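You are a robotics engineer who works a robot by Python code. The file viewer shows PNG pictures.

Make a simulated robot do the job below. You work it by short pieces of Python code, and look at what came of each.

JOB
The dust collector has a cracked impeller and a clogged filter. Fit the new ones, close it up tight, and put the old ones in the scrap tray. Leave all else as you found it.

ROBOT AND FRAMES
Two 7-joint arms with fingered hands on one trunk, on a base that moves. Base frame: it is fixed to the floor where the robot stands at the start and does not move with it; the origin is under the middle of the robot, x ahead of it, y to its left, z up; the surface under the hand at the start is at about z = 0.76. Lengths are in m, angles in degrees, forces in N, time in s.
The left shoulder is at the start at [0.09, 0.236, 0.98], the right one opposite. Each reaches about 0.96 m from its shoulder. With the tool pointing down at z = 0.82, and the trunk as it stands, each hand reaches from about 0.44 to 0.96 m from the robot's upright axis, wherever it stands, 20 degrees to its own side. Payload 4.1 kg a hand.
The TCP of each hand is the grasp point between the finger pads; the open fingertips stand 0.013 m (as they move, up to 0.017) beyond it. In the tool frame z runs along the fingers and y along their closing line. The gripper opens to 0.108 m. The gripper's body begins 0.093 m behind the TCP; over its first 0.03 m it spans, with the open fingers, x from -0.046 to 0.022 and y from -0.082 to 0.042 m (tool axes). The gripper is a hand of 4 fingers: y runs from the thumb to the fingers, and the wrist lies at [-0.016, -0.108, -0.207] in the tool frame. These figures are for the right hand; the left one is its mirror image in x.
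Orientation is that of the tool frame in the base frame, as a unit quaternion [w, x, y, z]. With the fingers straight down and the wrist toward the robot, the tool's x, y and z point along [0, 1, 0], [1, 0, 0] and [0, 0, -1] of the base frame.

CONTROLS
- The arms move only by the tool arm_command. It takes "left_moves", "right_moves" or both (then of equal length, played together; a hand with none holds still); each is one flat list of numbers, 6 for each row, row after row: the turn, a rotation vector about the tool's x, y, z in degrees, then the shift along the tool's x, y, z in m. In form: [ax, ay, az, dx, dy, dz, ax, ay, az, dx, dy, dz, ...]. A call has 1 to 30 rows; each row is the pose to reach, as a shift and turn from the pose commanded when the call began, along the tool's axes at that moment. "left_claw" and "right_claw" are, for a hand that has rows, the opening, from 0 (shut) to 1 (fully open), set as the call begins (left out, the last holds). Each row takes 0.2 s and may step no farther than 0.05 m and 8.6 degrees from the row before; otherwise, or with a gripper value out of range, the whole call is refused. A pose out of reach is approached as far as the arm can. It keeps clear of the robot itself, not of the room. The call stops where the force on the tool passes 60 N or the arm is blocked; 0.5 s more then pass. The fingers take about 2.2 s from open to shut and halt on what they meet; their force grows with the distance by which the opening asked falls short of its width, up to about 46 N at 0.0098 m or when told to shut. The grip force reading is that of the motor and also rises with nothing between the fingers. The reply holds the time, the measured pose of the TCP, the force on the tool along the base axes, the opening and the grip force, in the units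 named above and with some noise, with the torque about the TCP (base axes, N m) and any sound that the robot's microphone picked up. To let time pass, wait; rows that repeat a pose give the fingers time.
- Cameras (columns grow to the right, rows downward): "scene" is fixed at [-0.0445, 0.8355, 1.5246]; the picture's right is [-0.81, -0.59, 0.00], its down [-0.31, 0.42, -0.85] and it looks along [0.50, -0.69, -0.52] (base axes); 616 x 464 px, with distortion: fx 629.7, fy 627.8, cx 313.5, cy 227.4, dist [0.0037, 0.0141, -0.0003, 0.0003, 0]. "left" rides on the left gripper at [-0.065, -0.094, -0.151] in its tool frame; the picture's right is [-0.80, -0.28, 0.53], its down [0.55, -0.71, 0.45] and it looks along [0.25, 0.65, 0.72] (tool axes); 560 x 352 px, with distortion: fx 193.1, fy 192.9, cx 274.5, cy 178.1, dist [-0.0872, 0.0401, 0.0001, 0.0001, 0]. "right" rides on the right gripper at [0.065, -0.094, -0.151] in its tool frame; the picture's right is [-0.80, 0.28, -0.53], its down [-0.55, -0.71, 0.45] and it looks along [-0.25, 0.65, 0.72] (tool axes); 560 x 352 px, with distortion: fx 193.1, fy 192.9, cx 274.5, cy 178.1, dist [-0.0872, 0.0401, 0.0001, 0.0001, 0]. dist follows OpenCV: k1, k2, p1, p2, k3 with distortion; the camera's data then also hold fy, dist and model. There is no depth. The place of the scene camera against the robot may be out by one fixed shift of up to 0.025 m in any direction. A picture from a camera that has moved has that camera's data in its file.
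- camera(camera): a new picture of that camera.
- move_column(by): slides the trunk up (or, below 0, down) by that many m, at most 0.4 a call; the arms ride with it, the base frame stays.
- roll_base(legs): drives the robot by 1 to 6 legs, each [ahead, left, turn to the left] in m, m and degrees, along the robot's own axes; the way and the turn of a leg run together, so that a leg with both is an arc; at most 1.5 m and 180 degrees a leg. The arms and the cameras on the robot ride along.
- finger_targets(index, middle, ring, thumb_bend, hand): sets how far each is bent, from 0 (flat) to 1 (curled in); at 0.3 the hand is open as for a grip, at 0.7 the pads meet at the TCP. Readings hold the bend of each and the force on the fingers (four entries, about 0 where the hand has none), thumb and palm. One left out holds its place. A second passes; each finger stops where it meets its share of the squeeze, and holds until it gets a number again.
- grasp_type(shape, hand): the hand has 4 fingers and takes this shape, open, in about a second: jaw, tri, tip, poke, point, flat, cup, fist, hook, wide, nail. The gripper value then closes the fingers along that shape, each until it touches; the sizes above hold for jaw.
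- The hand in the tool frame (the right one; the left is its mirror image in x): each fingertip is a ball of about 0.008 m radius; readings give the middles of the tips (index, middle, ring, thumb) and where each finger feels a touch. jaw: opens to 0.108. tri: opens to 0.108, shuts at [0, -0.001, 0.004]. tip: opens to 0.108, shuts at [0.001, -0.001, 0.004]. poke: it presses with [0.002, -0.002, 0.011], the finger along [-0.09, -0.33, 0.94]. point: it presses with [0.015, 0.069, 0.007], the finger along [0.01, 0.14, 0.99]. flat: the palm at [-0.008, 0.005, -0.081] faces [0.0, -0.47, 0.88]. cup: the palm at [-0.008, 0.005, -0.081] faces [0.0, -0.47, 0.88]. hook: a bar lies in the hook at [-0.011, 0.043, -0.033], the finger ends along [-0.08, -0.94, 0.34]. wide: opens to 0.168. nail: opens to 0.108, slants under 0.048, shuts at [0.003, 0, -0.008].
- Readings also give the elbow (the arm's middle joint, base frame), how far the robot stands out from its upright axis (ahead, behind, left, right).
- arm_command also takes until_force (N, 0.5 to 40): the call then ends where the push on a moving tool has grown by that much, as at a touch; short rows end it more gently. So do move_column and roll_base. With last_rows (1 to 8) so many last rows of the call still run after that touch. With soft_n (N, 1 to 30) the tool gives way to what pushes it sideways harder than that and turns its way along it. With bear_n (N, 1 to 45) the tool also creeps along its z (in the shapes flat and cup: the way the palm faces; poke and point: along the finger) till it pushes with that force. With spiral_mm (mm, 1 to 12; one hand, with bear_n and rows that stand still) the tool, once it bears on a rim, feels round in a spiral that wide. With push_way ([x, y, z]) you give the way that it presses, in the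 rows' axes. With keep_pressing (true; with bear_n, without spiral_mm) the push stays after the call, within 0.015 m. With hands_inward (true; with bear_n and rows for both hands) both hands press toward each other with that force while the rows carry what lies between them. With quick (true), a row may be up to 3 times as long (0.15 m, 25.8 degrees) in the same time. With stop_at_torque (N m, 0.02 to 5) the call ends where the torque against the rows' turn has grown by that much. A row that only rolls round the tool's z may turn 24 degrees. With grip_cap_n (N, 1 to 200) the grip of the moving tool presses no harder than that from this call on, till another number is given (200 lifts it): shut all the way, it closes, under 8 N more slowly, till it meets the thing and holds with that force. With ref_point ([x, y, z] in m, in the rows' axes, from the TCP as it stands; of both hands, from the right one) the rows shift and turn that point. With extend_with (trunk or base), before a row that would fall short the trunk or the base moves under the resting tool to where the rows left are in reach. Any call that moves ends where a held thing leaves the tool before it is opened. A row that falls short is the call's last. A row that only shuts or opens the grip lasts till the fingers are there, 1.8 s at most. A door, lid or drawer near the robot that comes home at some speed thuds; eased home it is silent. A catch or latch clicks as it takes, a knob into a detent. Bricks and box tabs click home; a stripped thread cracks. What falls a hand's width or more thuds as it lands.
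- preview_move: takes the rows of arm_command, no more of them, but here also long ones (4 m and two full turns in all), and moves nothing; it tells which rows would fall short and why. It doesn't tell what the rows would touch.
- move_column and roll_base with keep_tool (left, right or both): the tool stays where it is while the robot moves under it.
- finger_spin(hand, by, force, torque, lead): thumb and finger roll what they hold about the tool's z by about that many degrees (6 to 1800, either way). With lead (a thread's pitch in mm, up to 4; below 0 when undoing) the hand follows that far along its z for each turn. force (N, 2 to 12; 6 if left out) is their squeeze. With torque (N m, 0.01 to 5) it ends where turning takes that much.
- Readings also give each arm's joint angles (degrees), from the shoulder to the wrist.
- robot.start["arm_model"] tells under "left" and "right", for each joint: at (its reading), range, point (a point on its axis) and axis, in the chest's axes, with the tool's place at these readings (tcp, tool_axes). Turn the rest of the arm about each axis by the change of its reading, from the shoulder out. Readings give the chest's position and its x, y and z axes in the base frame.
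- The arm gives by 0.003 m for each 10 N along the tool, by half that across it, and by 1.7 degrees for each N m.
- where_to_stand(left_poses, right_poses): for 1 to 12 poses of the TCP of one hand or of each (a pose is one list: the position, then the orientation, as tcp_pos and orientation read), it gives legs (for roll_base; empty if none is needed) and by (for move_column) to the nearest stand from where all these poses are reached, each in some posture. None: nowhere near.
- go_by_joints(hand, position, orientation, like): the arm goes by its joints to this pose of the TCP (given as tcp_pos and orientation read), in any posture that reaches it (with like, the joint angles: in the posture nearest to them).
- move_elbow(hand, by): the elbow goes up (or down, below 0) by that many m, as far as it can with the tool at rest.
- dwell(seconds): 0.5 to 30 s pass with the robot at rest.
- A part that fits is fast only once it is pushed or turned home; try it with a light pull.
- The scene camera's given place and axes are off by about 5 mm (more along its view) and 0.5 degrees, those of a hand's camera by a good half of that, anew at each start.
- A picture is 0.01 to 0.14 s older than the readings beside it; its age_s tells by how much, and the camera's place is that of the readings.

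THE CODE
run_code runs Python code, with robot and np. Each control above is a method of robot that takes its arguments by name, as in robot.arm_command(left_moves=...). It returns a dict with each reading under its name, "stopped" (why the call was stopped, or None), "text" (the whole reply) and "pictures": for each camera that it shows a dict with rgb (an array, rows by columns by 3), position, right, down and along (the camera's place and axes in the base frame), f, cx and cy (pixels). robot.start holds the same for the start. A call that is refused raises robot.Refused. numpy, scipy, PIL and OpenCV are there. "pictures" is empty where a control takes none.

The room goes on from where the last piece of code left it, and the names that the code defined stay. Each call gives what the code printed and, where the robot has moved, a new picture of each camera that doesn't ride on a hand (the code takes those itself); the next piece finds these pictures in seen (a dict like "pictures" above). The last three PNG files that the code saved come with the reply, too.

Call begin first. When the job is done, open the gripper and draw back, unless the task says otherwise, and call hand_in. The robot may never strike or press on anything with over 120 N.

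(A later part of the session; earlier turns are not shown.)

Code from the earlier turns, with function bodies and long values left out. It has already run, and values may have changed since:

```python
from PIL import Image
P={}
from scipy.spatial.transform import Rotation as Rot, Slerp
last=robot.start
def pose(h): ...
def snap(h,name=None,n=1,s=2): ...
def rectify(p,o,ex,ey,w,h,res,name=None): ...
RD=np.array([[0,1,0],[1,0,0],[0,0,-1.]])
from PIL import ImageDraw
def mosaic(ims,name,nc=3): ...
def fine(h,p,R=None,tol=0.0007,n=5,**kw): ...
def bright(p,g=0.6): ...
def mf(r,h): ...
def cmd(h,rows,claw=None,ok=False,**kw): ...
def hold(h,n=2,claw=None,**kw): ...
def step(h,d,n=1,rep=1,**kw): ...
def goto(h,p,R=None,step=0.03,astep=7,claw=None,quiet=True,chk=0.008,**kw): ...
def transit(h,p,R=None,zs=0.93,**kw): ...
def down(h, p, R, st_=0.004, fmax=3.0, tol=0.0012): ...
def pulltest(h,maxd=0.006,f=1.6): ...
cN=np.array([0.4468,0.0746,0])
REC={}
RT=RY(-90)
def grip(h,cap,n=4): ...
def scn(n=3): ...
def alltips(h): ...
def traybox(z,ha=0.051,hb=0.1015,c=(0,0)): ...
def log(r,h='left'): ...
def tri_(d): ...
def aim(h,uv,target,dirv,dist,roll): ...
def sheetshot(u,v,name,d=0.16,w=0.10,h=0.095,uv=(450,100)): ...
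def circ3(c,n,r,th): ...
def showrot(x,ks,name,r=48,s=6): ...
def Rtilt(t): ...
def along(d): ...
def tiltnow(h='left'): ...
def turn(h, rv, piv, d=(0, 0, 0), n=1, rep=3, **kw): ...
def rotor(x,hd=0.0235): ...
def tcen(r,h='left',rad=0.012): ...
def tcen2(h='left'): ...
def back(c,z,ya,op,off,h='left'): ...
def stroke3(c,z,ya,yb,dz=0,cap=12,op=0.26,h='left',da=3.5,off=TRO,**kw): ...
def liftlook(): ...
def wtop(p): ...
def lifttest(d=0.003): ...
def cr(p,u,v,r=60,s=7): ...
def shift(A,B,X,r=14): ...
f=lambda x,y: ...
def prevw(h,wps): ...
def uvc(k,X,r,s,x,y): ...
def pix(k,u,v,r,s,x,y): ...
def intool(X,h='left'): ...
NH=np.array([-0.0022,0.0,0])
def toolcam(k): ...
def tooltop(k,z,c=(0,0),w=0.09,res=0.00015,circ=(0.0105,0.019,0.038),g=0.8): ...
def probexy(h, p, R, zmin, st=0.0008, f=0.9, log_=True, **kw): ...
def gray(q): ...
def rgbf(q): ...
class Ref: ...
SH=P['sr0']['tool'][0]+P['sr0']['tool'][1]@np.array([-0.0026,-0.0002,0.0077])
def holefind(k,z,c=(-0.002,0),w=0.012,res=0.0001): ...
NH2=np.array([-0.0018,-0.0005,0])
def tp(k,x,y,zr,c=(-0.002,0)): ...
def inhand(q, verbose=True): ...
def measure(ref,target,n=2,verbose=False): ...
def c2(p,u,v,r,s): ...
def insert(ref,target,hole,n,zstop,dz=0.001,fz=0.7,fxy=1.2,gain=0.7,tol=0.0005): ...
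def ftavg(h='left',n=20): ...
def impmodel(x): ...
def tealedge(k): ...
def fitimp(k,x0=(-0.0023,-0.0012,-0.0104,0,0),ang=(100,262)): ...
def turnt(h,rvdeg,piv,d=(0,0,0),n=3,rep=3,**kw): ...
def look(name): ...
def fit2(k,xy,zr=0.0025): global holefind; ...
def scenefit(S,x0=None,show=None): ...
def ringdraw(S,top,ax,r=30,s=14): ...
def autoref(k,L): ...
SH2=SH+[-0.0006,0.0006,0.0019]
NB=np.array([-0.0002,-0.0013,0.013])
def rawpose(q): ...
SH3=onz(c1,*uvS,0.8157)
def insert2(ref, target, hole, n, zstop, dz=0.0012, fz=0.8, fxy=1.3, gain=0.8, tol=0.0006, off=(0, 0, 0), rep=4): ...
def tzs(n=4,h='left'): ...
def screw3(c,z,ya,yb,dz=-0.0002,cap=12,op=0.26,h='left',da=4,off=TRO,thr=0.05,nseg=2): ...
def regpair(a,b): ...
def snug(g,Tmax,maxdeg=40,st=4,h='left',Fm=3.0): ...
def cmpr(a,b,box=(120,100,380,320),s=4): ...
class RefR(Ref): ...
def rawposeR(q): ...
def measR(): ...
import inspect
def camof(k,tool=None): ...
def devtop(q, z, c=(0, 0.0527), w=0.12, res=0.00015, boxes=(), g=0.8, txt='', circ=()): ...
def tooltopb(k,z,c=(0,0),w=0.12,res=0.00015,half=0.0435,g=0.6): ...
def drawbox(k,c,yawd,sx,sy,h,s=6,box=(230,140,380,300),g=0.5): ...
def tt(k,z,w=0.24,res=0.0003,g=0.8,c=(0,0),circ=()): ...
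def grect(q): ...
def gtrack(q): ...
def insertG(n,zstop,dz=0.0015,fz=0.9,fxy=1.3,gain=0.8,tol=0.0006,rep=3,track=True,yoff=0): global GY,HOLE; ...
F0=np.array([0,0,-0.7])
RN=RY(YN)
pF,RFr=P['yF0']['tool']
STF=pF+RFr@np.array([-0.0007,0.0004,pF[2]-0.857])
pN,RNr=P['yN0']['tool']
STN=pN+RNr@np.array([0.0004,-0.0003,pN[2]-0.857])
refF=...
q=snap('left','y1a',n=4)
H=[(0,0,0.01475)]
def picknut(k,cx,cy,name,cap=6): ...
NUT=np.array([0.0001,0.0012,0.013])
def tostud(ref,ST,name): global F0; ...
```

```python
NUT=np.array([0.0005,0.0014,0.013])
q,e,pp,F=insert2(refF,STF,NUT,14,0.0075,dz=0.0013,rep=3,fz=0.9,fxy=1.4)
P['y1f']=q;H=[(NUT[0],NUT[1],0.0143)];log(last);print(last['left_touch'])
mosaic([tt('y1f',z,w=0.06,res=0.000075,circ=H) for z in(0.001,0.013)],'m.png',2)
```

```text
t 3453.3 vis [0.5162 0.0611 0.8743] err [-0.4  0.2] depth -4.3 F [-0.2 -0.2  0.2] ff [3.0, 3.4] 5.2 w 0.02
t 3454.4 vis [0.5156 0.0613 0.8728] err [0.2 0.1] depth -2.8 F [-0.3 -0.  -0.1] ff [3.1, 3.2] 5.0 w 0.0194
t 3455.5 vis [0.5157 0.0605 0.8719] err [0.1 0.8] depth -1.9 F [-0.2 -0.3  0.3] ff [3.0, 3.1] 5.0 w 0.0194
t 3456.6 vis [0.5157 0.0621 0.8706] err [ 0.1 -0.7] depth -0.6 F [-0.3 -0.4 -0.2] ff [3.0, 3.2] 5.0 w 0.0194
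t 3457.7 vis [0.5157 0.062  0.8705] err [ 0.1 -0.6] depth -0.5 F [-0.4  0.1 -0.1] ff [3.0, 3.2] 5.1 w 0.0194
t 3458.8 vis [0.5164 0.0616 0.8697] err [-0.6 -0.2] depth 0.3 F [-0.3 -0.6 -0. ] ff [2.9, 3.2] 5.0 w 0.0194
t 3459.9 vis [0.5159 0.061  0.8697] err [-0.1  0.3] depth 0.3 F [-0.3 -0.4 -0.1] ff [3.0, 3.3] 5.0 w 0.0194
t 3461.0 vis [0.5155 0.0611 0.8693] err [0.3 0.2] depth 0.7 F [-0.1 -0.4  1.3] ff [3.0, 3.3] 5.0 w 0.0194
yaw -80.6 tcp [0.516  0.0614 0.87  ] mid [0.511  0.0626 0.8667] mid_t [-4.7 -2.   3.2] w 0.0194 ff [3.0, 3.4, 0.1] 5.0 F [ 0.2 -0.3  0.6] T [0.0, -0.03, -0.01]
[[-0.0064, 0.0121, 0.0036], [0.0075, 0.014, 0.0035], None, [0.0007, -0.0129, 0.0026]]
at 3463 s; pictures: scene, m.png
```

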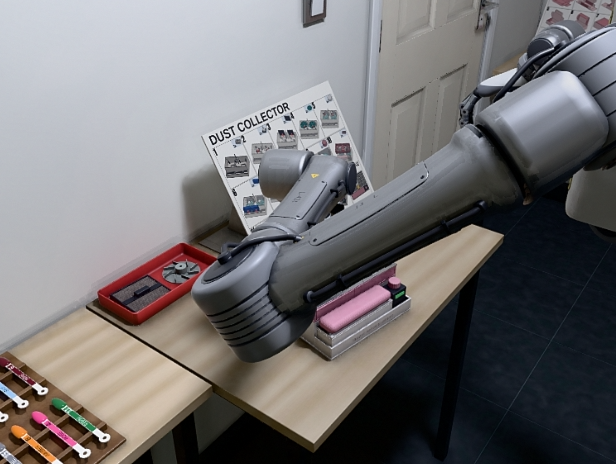

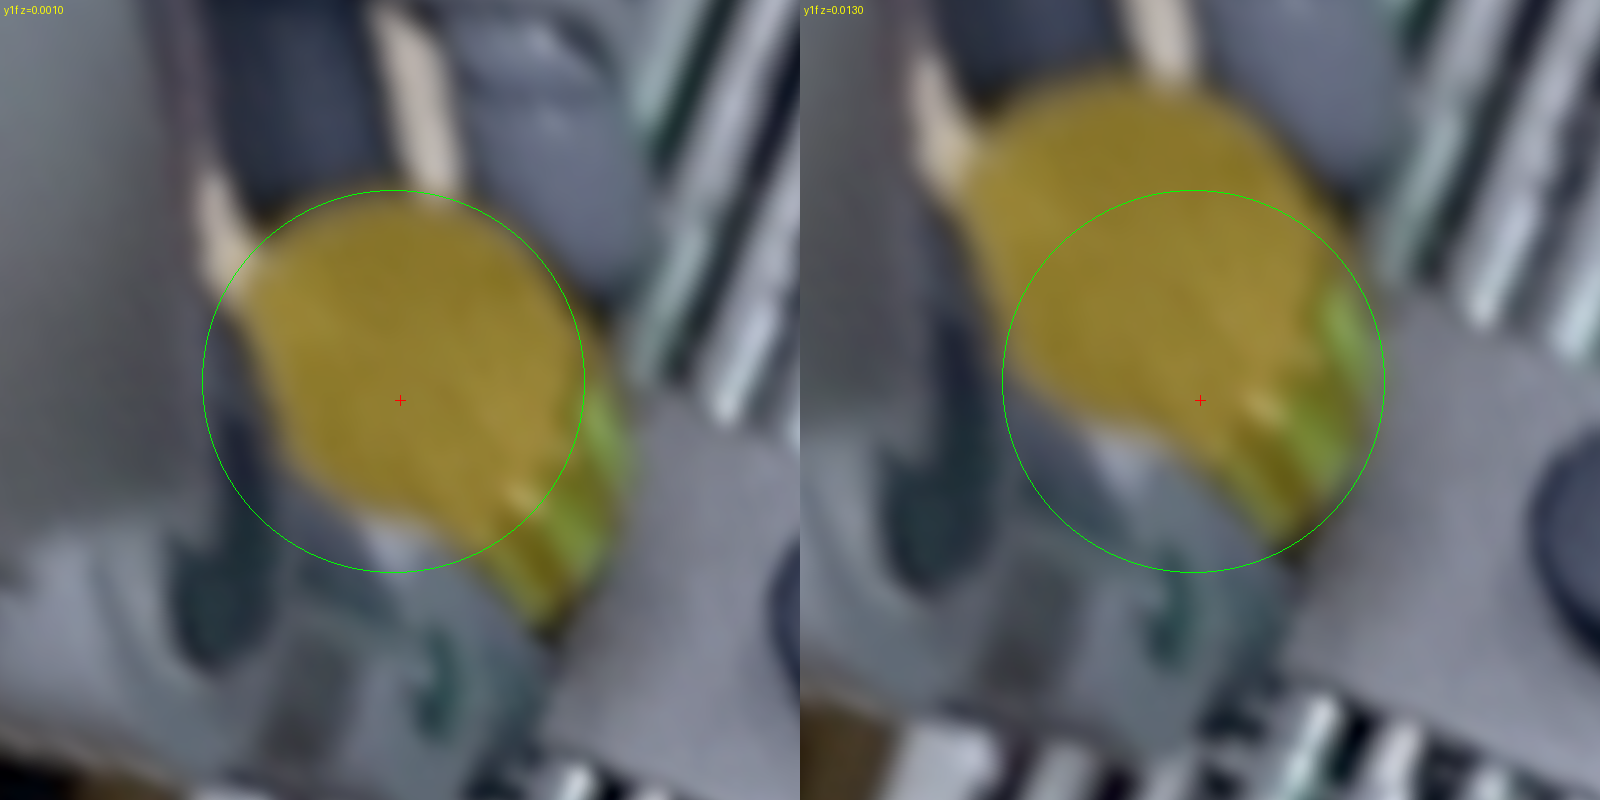

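```python
def strip(k,z,tool=None,g=1.2):
    q=camof(k,tool);e1=(STF-STN);e1[2]=0;e1/=np.linalg.norm(e1);e2=np.cross([0,0,1],e1)
    o=np.array([STF[0],STF[1],z])+0.012*e1-0.012*e2;res=0.00006
    im=Image.fromarray(rectify(bright(q,g),o,-e1,e2,0.096,0.024,res));d=ImageDraw.Draw(im)
    for a in (0,0.036,0.072):
        u=(0.012+a)/res;v=0.012/res;d.line([u-6,v,u+6,v],fill=(255,0,0));d.line([u,v-6,u,v+6],fill=(255,0,0));r=(0.0025 if a!=0.036 else 0.008)/res;d.ellipse([u-r,v-r,u+r,v+r],outline=(0,255,0))
    d.text((4,4),'%s z=%.4f'%(k,z),fill=(255,255,0));return im
ims=[strip('yF0',0.857),strip('yF0',0.8473)]
for k in ('p5','p6'):
    t=refF.fit(P[k],*P[k]['tool'],verbose=True);ims+=[strip(k,0.857,t,g=1.6)]
mosaic(ims,'m.png',1)
```

```text
n 4 of 8 res px [2.07 0.77 1.43 0.51] ncc [0.89, None, 0.8, None, None, None, 0.91, 0.94] dp [-3.1  0.1 -7.4] dr [-0.14  0.02  0.9 ]
  n 5 of 8 res px [3.67 0.38 0.07 3.19 0.13] ncc [0.85, None, 0.82, None, 0.94, None, 0.84, 0.98] dp [-1.4  0.  -1.3] dr [-0.04  0.14 -0.06]
at 3463 s; pictures: m.png
```

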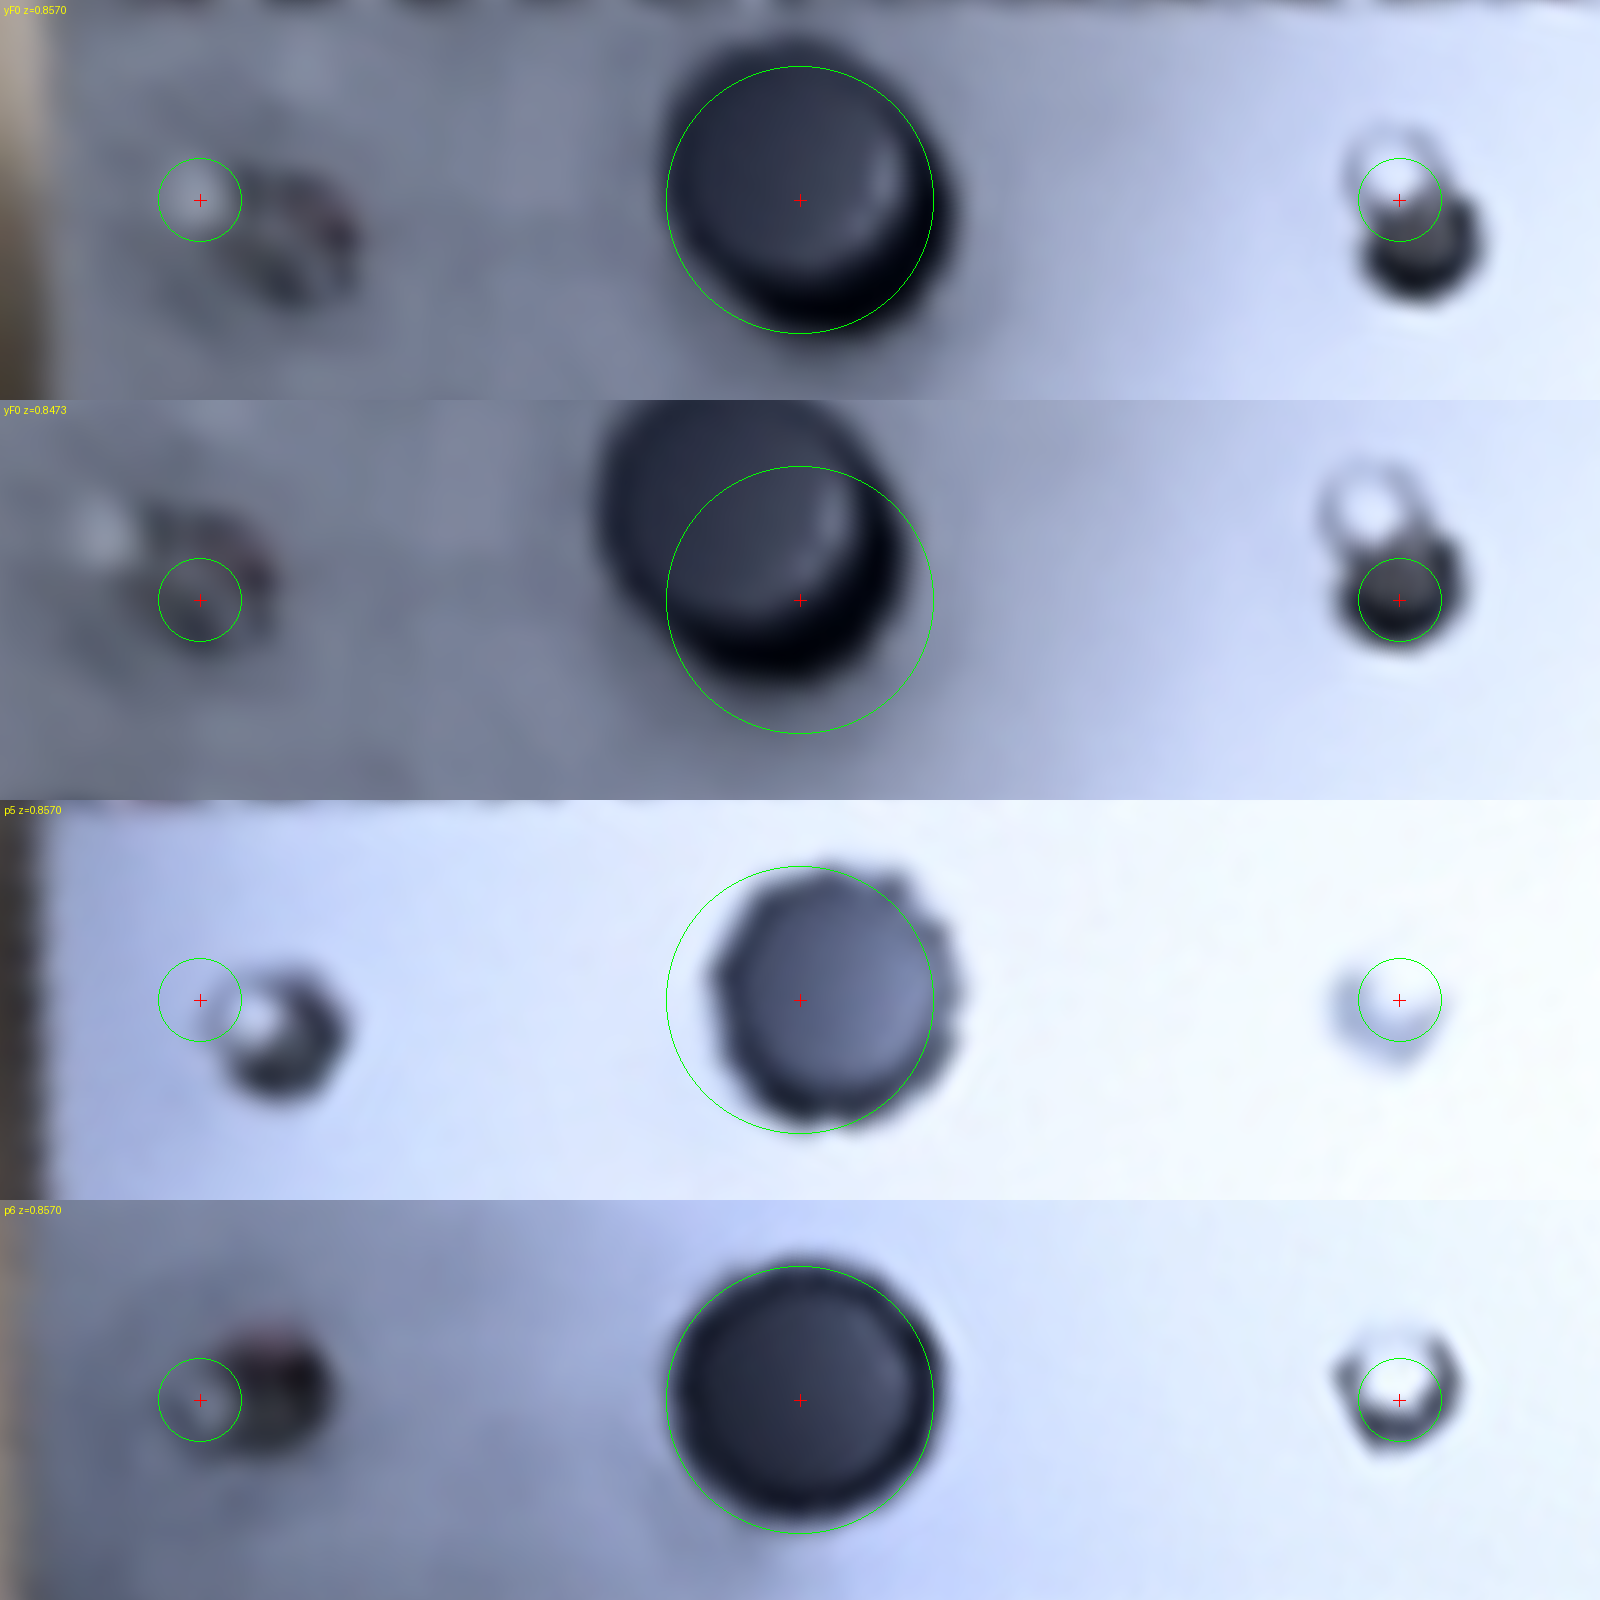

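```python
P['nFf']=REC['nutF_free']['img'];P['nNf']=REC['nutN_free']['img']
for k in ['nFf','nNf','n0','n1','n2','n3','n4','n5','wn6','wn7','wn8','wn9','wn10','wn11','wn12','wn13']:
    p,R=rawpose(P[k]);print(k,p.round(4),np.degrees(Rot.from_matrix(R@RD.T).as_rotvec()).round(1))
H=[(0.0004,-0.0012,0.0143)]
mosaic([tt(k,z,w=0.06,res=0.0001,circ=H) for k in ('nFf','nNf','n5') for z in(0.001,0.013)],'m.png',2)
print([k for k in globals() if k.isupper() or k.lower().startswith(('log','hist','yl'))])
```

```text
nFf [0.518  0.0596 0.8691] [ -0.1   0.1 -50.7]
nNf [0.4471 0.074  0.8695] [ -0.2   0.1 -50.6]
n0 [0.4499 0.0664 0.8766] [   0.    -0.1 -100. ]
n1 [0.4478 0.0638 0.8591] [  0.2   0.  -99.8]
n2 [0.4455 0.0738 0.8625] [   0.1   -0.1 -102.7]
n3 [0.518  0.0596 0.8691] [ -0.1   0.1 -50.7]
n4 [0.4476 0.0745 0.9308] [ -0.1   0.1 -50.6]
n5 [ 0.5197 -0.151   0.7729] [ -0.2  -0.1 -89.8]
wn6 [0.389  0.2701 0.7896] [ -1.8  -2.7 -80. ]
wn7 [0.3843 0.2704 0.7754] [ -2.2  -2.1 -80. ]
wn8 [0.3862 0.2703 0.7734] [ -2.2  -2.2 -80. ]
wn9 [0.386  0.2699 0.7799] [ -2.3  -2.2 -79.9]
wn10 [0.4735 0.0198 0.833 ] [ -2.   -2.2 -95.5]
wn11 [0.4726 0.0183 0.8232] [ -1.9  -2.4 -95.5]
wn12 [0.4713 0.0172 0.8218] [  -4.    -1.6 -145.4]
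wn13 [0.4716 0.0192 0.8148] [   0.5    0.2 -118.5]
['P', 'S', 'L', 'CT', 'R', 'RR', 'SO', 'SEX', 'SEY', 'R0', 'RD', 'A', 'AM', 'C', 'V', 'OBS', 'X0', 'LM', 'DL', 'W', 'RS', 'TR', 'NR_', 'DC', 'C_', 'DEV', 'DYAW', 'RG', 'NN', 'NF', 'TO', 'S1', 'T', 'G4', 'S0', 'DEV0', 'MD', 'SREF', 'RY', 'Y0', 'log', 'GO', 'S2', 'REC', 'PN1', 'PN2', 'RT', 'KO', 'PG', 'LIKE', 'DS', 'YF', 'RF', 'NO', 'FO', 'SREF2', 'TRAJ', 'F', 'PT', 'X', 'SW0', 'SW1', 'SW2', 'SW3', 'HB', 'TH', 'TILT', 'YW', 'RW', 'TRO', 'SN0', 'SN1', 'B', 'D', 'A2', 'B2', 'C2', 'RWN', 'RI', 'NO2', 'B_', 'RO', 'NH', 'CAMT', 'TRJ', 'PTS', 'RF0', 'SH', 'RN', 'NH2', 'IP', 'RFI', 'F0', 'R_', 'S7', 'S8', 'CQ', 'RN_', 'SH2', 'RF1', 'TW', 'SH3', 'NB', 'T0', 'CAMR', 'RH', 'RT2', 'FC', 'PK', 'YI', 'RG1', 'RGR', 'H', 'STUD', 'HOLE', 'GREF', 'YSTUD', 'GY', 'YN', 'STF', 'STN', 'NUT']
at 3463 s; pictures: m.png
```

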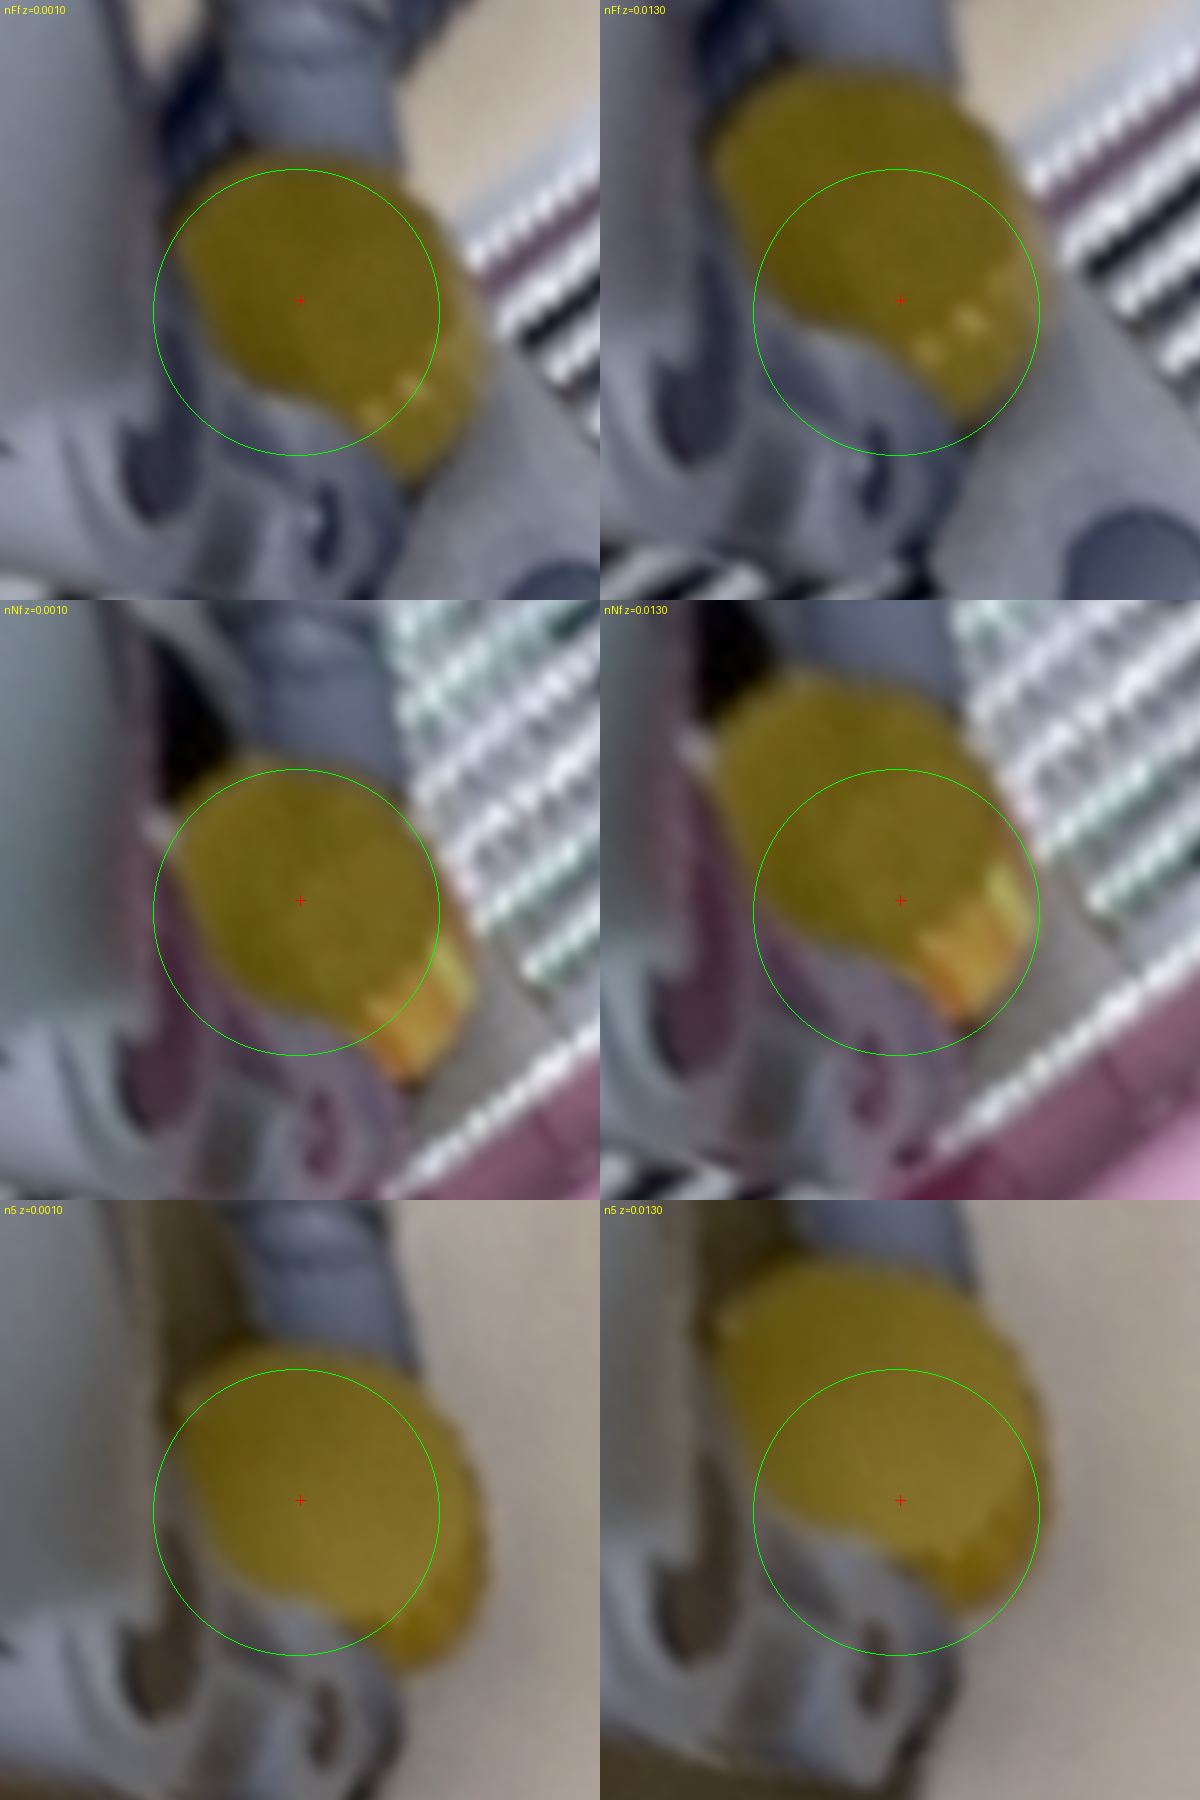

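```python
def vis(ref,ST):
    q=snap('left',n=2);q['tool']=pose('left');q['h']='left';pp,RR=ref.fit(q,*pose('left'),it=2);return q,ST-(pp+RR@NUT)
def search(ref,ST,pts,fz=1.5):
    q,e=vis(ref,ST);d0=e[2];F=mf(last,'left')-F0
    for (ox,oy) in pts:
        dz=np.clip((F[2]-fz)*0.0003,-0.0006,0.0004)
        d=np.array([e[0]+ox,e[1]+oy,dz]);d[:2]*=min(1,0.0009/max(1e-6,np.linalg.norm(d[:2])))
        r=cmd('left',[[0,0,0]+list(pose('left')[1].T@d)]*4,ok=True);F=mf(r,'left')-F0
        q,e=vis(ref,ST)
        print('t %.1f'%r['time'],'off',(-e[:2]*1000).round(1),'depth %.1f'%(e[2]*1000),'F',F.round(1),'ff',r['left_finger forces'][:2],r['left_finger forces'][4],'w',r['left_grip_width'])
        if (e[2]>d0+0.0012 and F[2]<0.8) or np.linalg.norm(F[:2])>2.5 or F[2]>4.5: break
    return q,e,F
pts=[(0,0)]+[(0.0006*np.cos(a),0.0006*np.sin(a)) for a in np.radians(np.arange(0,360,60))]
q,e,F=search(refF,STF,pts)
P['y1g']=q
mosaic([tt('y1g',z,w=0.06,res=0.000075,circ=[(NUT[0],NUT[1],0.0143)]) for z in(0.001,0.013)],'m.png',2)
```

```text
t 3463.8 off [0.1 0.1] depth 1.1 F [-0.6 -1.   2.6] ff [3.4, 3.4] 4.8 w 0.0194
t 3465.1 off [1.  0.1] depth 0.8 F [-0.6 -0.1  1.2] ff [3.0, 3.2] 5.1 w 0.0194
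t 3466.4 off [0.1 0.6] depth 1.2 F [ 0.3 -0.8  1.8] ff [3.0, 3.6] 4.7 w 0.0194
t 3467.7 off [0.1 0.7] depth 1.2 F [ 0.3 -0.9  2.6] ff [3.0, 3.5] 4.8 w 0.0194
t 3469.0 off [-1.   0.2] depth 0.7 F [ 0.1 -0.1  0.9] ff [2.9, 3.4] 5.2 w 0.0194
t 3470.3 off [-0.9 -0.4] depth 0.9 F [-0.3  0.2  2. ] ff [2.9, 3.5] 5.4 w 0.0199
t 3471.6 off [ 0.5 -0.5] depth 0.9 F [-0.3 -0.1 -0.1] ff [2.4, 3.2] 4.6 w 0.0215
at 3472 s; pictures: scene, m.png
```

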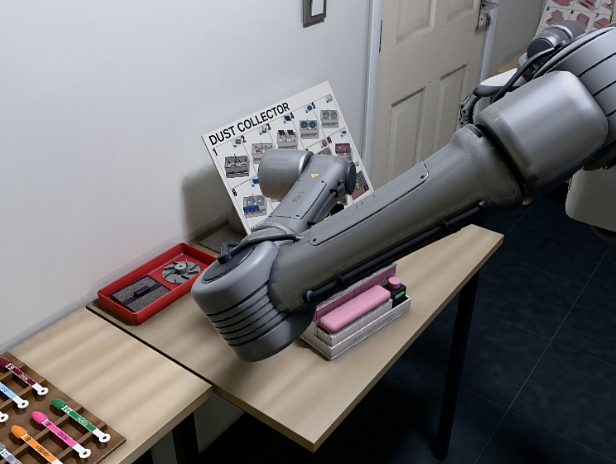

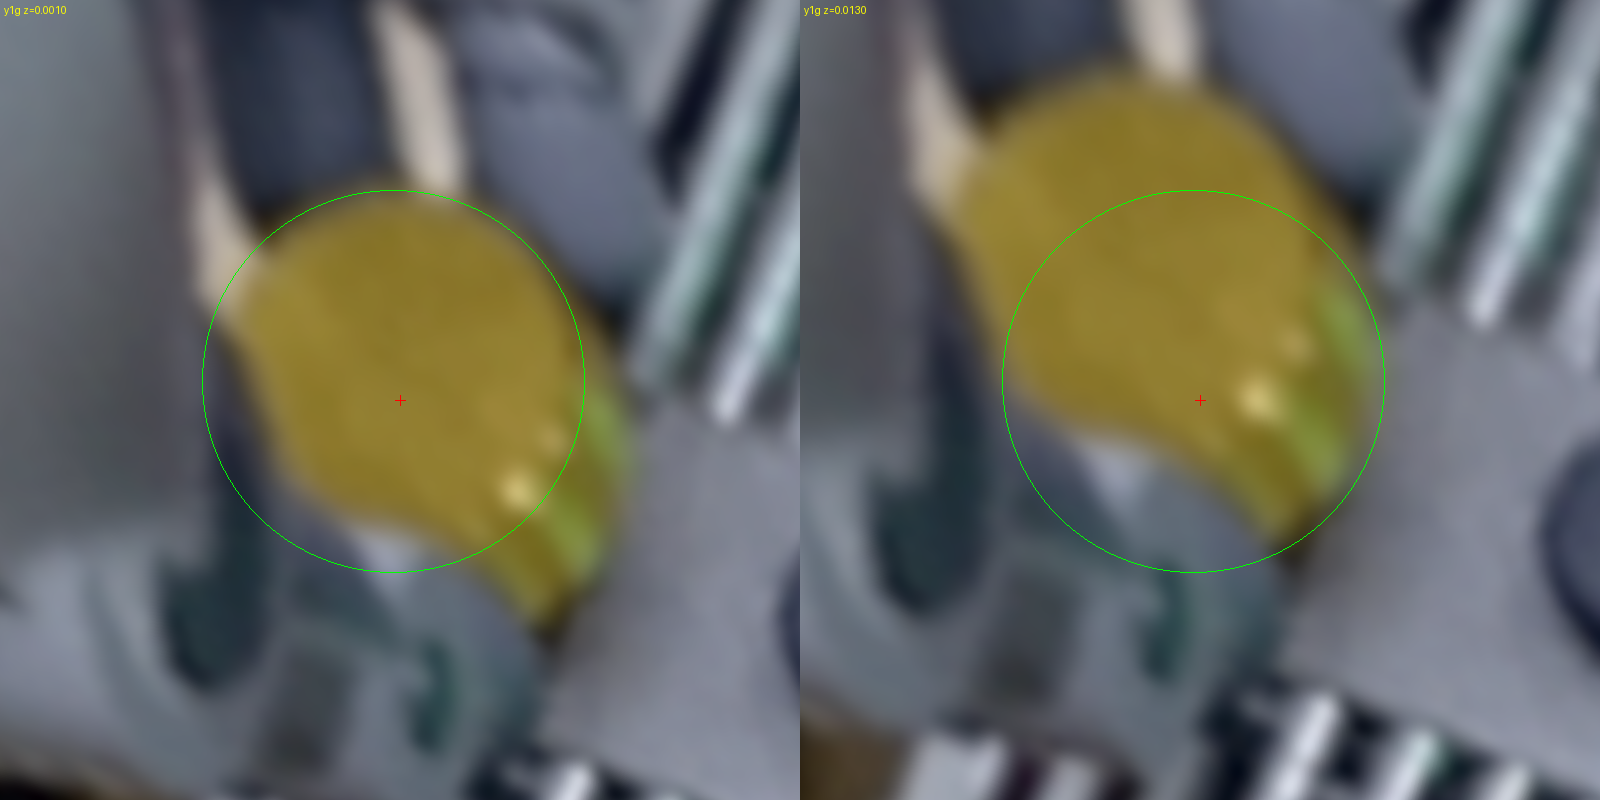

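```python
q,e,pp,F=insert2(refF,STF+[0.0004,-0.0005,0],NUT,9,0.0085,dz=0.0012,rep=3,fz=1.1,fxy=1.6,gain=0.6,tol=0.0009)
P['y1h']=q;H=[(NUT[0],NUT[1],0.0143)];log(last);print(last['left_touch'])
mosaic([tt('y1h',z,w=0.06,res=0.000075,circ=H) for z in(0.001,0.013)],'m.png',2)
```

```text
t 3472.7 vis [0.5159 0.0609 0.8685] err [ 0.3 -0. ] depth 1.5 F [ 0.1 -0.4  1.5] ff [2.3, 3.4] 4.7 w 0.0218
yaw -80.6 tcp [0.5164 0.062  0.8694] mid [0.5109 0.063  0.8659] mid_t [-5.3 -1.9  3.5] w 0.0223 ff [2.4, 4.2, 0.0] 5.2 F [ 0.4 -0.3  0.9] T [-0.01, -0.01, 0.01]
[[-0.006, 0.0124, 0.0026], [0.0067, 0.013, 0.0045], None, [0.0011, -0.0137, 0.0029]]
at 3474 s; pictures: scene, m.png
```

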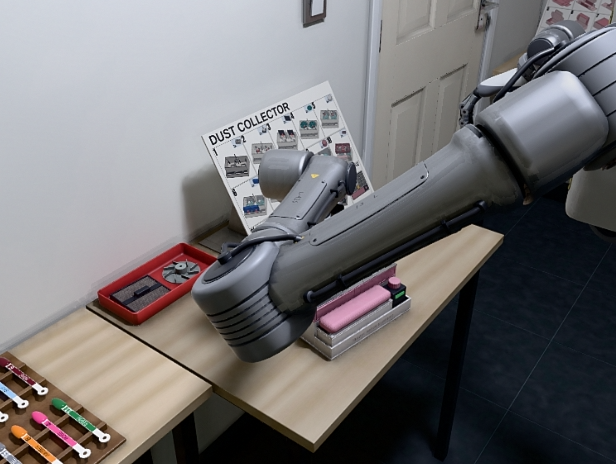

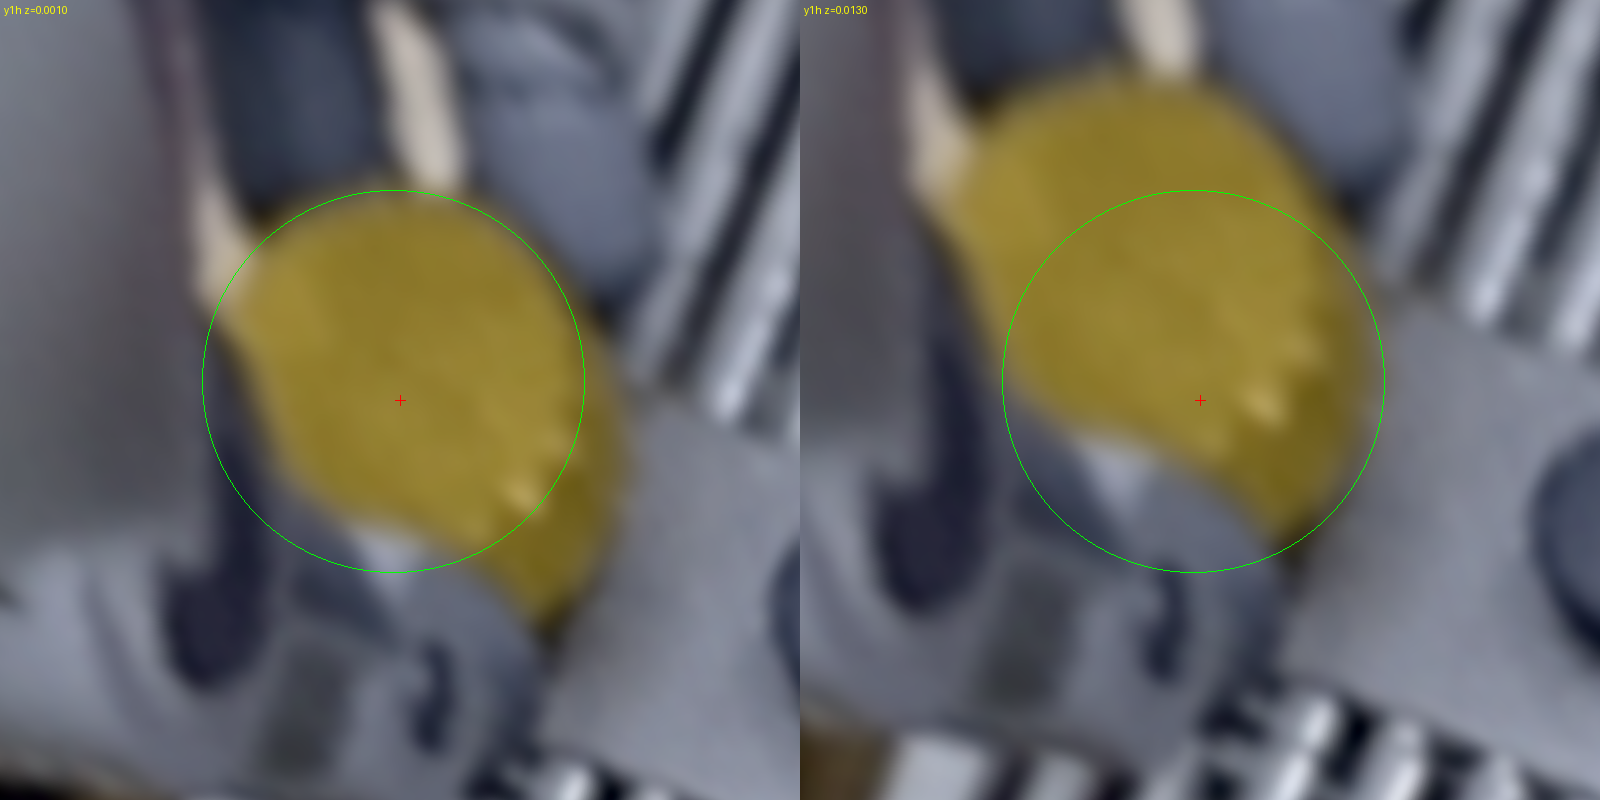

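```python
print(SH,SH2,SH3,NB,NH,NH2)
for k in ['wnut_free','wnut_put']: print(k,{a:b for a,b in REC[k].items() if a!='img'})
for k in ['wn0','wn1','wn2','wn3','wn4','wn5']:
    print(k,rawpose(P[k])[0].round(4))
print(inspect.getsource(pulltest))
ims=[Image.fromarray(bright(P[k],0.8)['rgb']).crop((230,160,340,270)).resize((550,550),Image.LANCZOS) for k in ['wn9','wn10','wn11','wn12','wn13','y1h']]
mosaic(ims,'m.png',3)
```

```text
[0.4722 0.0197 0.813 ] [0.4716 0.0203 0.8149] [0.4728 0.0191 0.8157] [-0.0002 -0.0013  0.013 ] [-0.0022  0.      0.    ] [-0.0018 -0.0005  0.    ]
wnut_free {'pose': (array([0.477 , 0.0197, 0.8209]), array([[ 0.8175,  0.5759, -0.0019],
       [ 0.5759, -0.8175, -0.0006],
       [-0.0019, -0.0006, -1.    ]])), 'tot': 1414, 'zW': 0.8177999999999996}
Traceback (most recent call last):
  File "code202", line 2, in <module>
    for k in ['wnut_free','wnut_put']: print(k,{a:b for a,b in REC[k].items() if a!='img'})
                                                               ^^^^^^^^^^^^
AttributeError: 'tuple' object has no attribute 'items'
at 3474 s; pictures: none, as the robot has not moved
```

```python
P['nFf']['tool']=rawpose(P['nFf']);P['nFf']['h']='left'
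refF2=Ref('yF0',[(765,295,0.838,0.013),(720,420,0.85,0.007),(760,345,0.823,0.007),(812,335,0.823,0.007),(640,432,0.857,0.011)])
t1=refF2.fit(P['nFf'],*P['nFf']['tool'],verbose=True);t2=refF2.fit(P['y1h'],*P['y1h']['tool'],verbose=True)
print(t1[0],t2[0])
def strip2(k,z,tool,g=1.0):
    q=camof(k,tool);e1=(STF-STN);e1[2]=0;e1/=np.linalg.norm(e1);e2=np.cross([0,0,1],e1)
    o=np.array([STF[0],STF[1],z])+0.02*e1-0.02*e2;res=0.00008
    im=Image.fromarray(rectify(bright(q,g),o,-e1,e2,0.104,0.04,res));d=ImageDraw.Draw(im)
    for a,rr in ((0,0.0143),(0.036,0.008),(0.072,0.0025)):
        u=(0.02+a)/res;v=0.02/res;d.line([u-6,v,u+6,v],fill=(255,0,0));d.line([u,v-6,u,v+6],fill=(255,0,0));r=rr/res;d.ellipse([u-r,v-r,u+r,v+r],outline=(0,255,0))
    d.text((4,4),'%s z=%.4f'%(k,z),fill=(255,255,0));return im
mosaic([strip2('nFf',0.857,t1),strip2('y1h',0.857,t2),strip2('nFf',0.869,t1),strip2('y1h',0.869,t2)],'m.png',1)
```

```text
n 4 of 5 res px [1.05 0.12 4.29 0.12] ncc [0.9, 0.86, 0.91, None, 0.85] dp [ 2.5  0.6 -2.1] dr [-0.05  0.09 -0.03]
  n 5 of 5 res px [0.34 0.07 0.15 0.13 0.12] ncc [1.0, 0.99, 1.0, 0.99, 0.99] dp [-0.4 -1.2 -1.2] dr [ 0.01 -0.18  0.07]
[0.5205 0.0602 0.867 ] [0.516  0.0608 0.8682]
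at 3474 s; pictures: m.png
```

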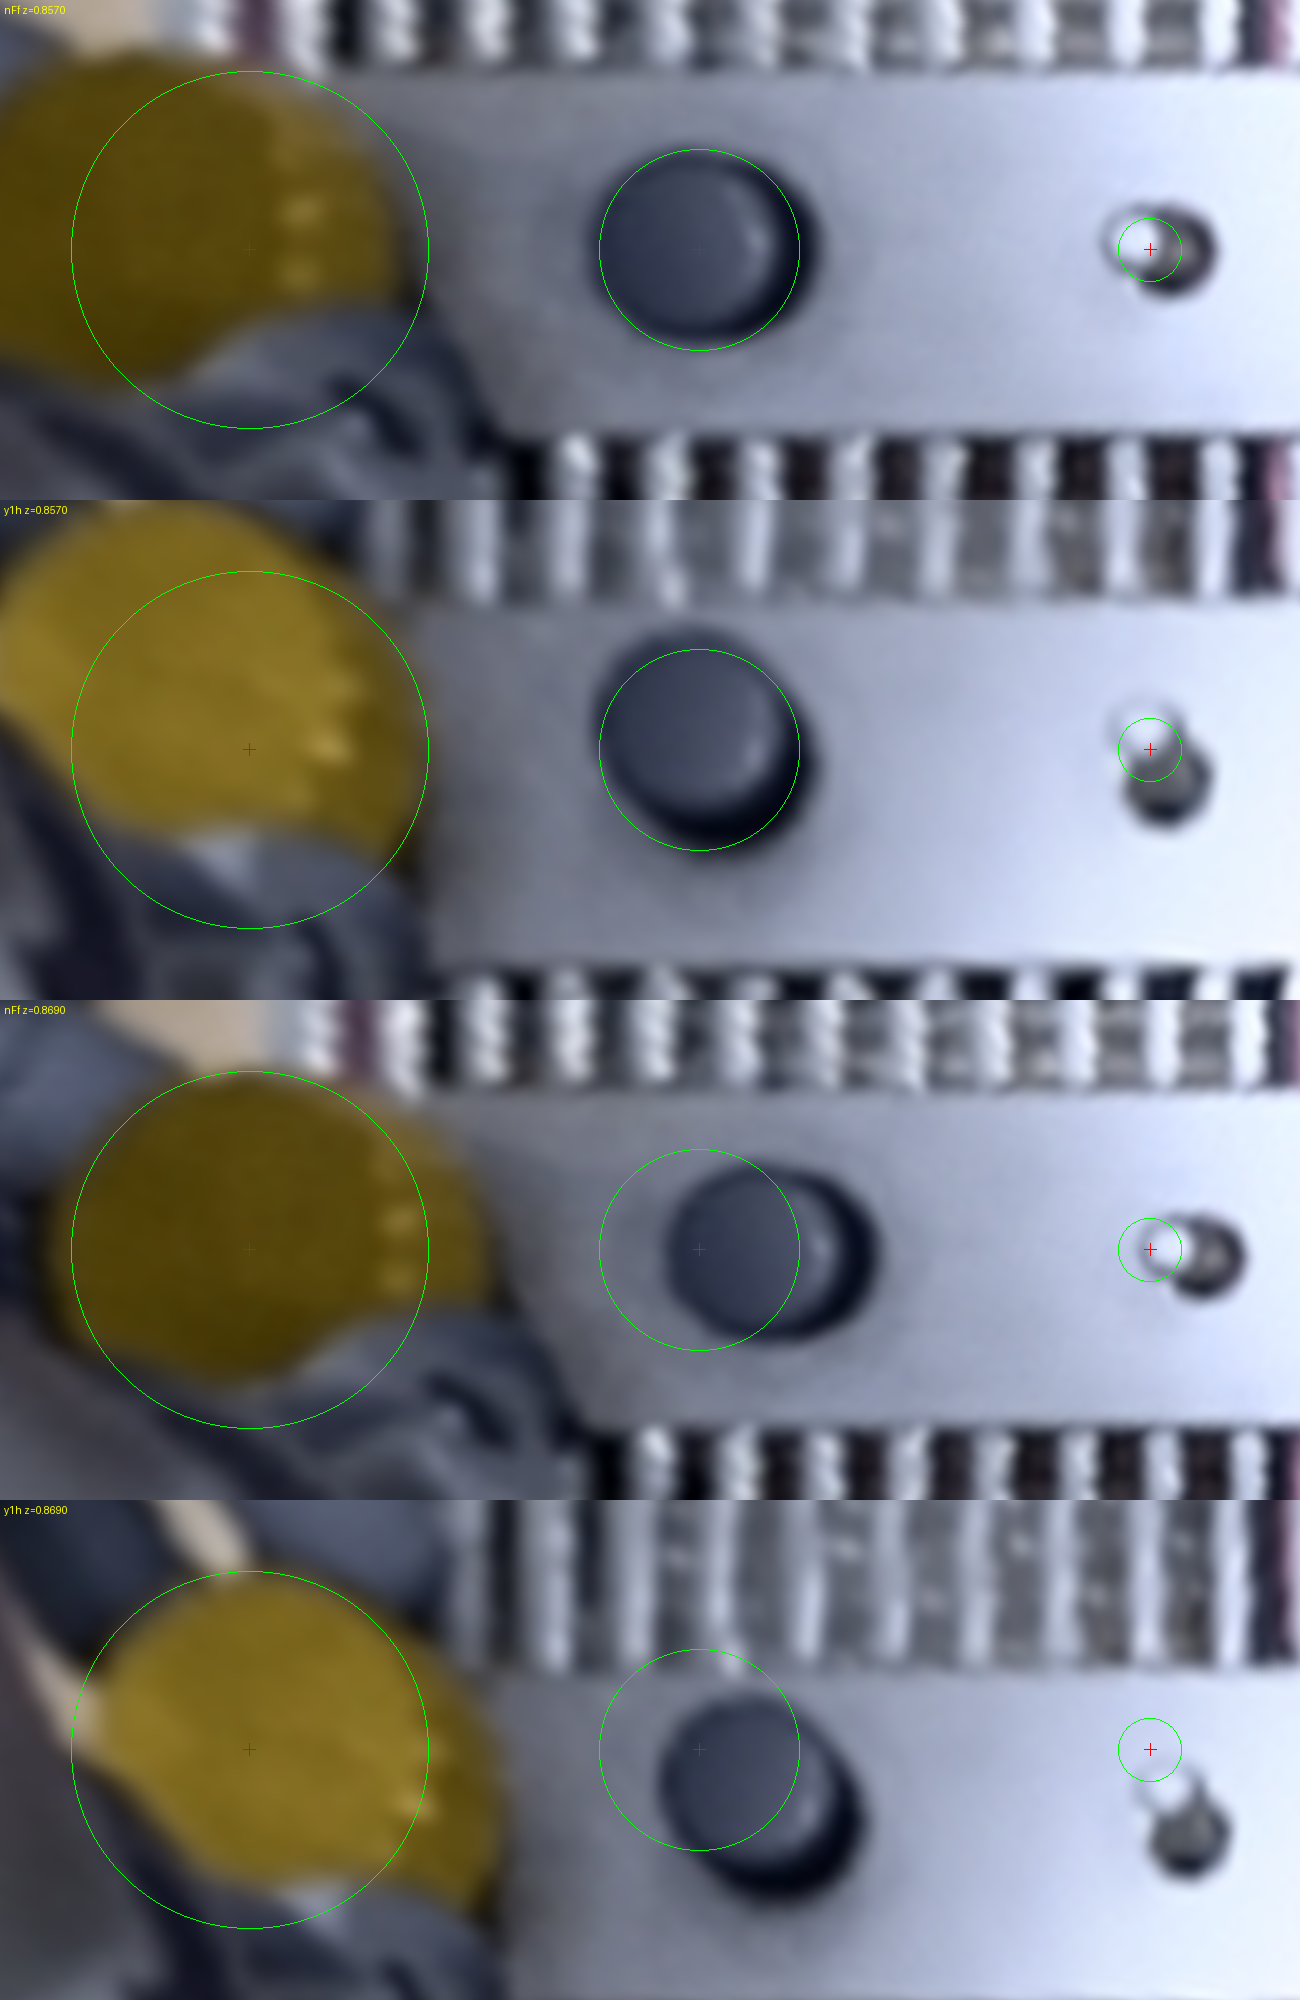

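```python
def search(ref,ST,pts,fz=1.5,dfound=0.003):
    q,e=vis(ref,ST);F=mf(last,'left')-F0;i=0;stay=0
    while i<len(pts):
        ox,oy=pts[i]
        dz=np.clip((F[2]-fz)*0.0004,-0.0007,0.0004)
        if F[2]<0.6 and stay<4: d=np.array([F[0]*0.0002,F[1]*0.0002,-0.0007]);stay+=1;tag='stay'
        else:
            d=np.array([e[0]+ox,e[1]+oy,dz]);d[:2]*=min(1,0.0009/max(1e-6,np.linalg.norm(d[:2])))*0.9;i+=1;stay=0;tag=''
        r=cmd('left',[[0,0,0]+list(pose('left')[1].T@d)]*3,ok=True);F=mf(r,'left')-F0
        q,e=vis(ref,ST)
        print('t %.1f'%r['time'],'off',(-e[:2]*1000).round(1),'depth %.1f'%(e[2]*1000),'F',F.round(1),'ff',r['left_finger forces'][:2],r['left_finger forces'][4],'w',r['left_grip_width'],tag)
        if e[2]>dfound or np.linalg.norm(F[:2])>3 or F[2]>5: break
    return q,e,F
r=hold('left',4,0.0,grip_cap_n=8,ok=True);log(r)
ring=lambda r,n,a0=0:[(r*np.cos(a),r*np.sin(a)) for a in np.radians(a0+np.arange(n+1)*360/n)]
q,e,F=search(refF,STF,[(0.0008,-0.0008)]+ring(0.0014,14,-45))
P['y1g']=q
mosaic([tt('y1g',z,w=0.06,res=0.000075,circ=[(NUT[0],NUT[1],0.0143)]) for z in(0.001,0.013)],'m.png',2)
```

```text
yaw -80.6 tcp [0.5165 0.062  0.8694] mid [0.5112 0.0623 0.8658] mid_t [-5.2 -1.2  3.6] w 0.0223 ff [3.3, 4.9, 0.1] 6.5 F [ 0.1 -0.1  0.8] T [-0.03, -0.01, 0.01]
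t 3476.6 off [ 1.  -0.6] depth 1.9 F [-1.3 -0.5  2. ] ff [3.6, 4.6] 6.7 w 0.0226 
t 3477.7 off [ 2.  -0.8] depth 1.9 F [-0.  -0.5  0.3] ff [3.5, 4.7] 6.4 w 0.0228 
t 3478.8 off [ 2.  -0.8] depth 1.9 F [-0.  -0.3  0.3] ff [3.5, 4.7] 6.5 w 0.0224 stay
t 3479.9 off [ 1.3 -1.9] depth 3.1 F [-0.  -0.3  0.3] ff [3.4, 4.5] 6.3 w 0.0232 stay
at 3480 s; pictures: scene, m.png
```

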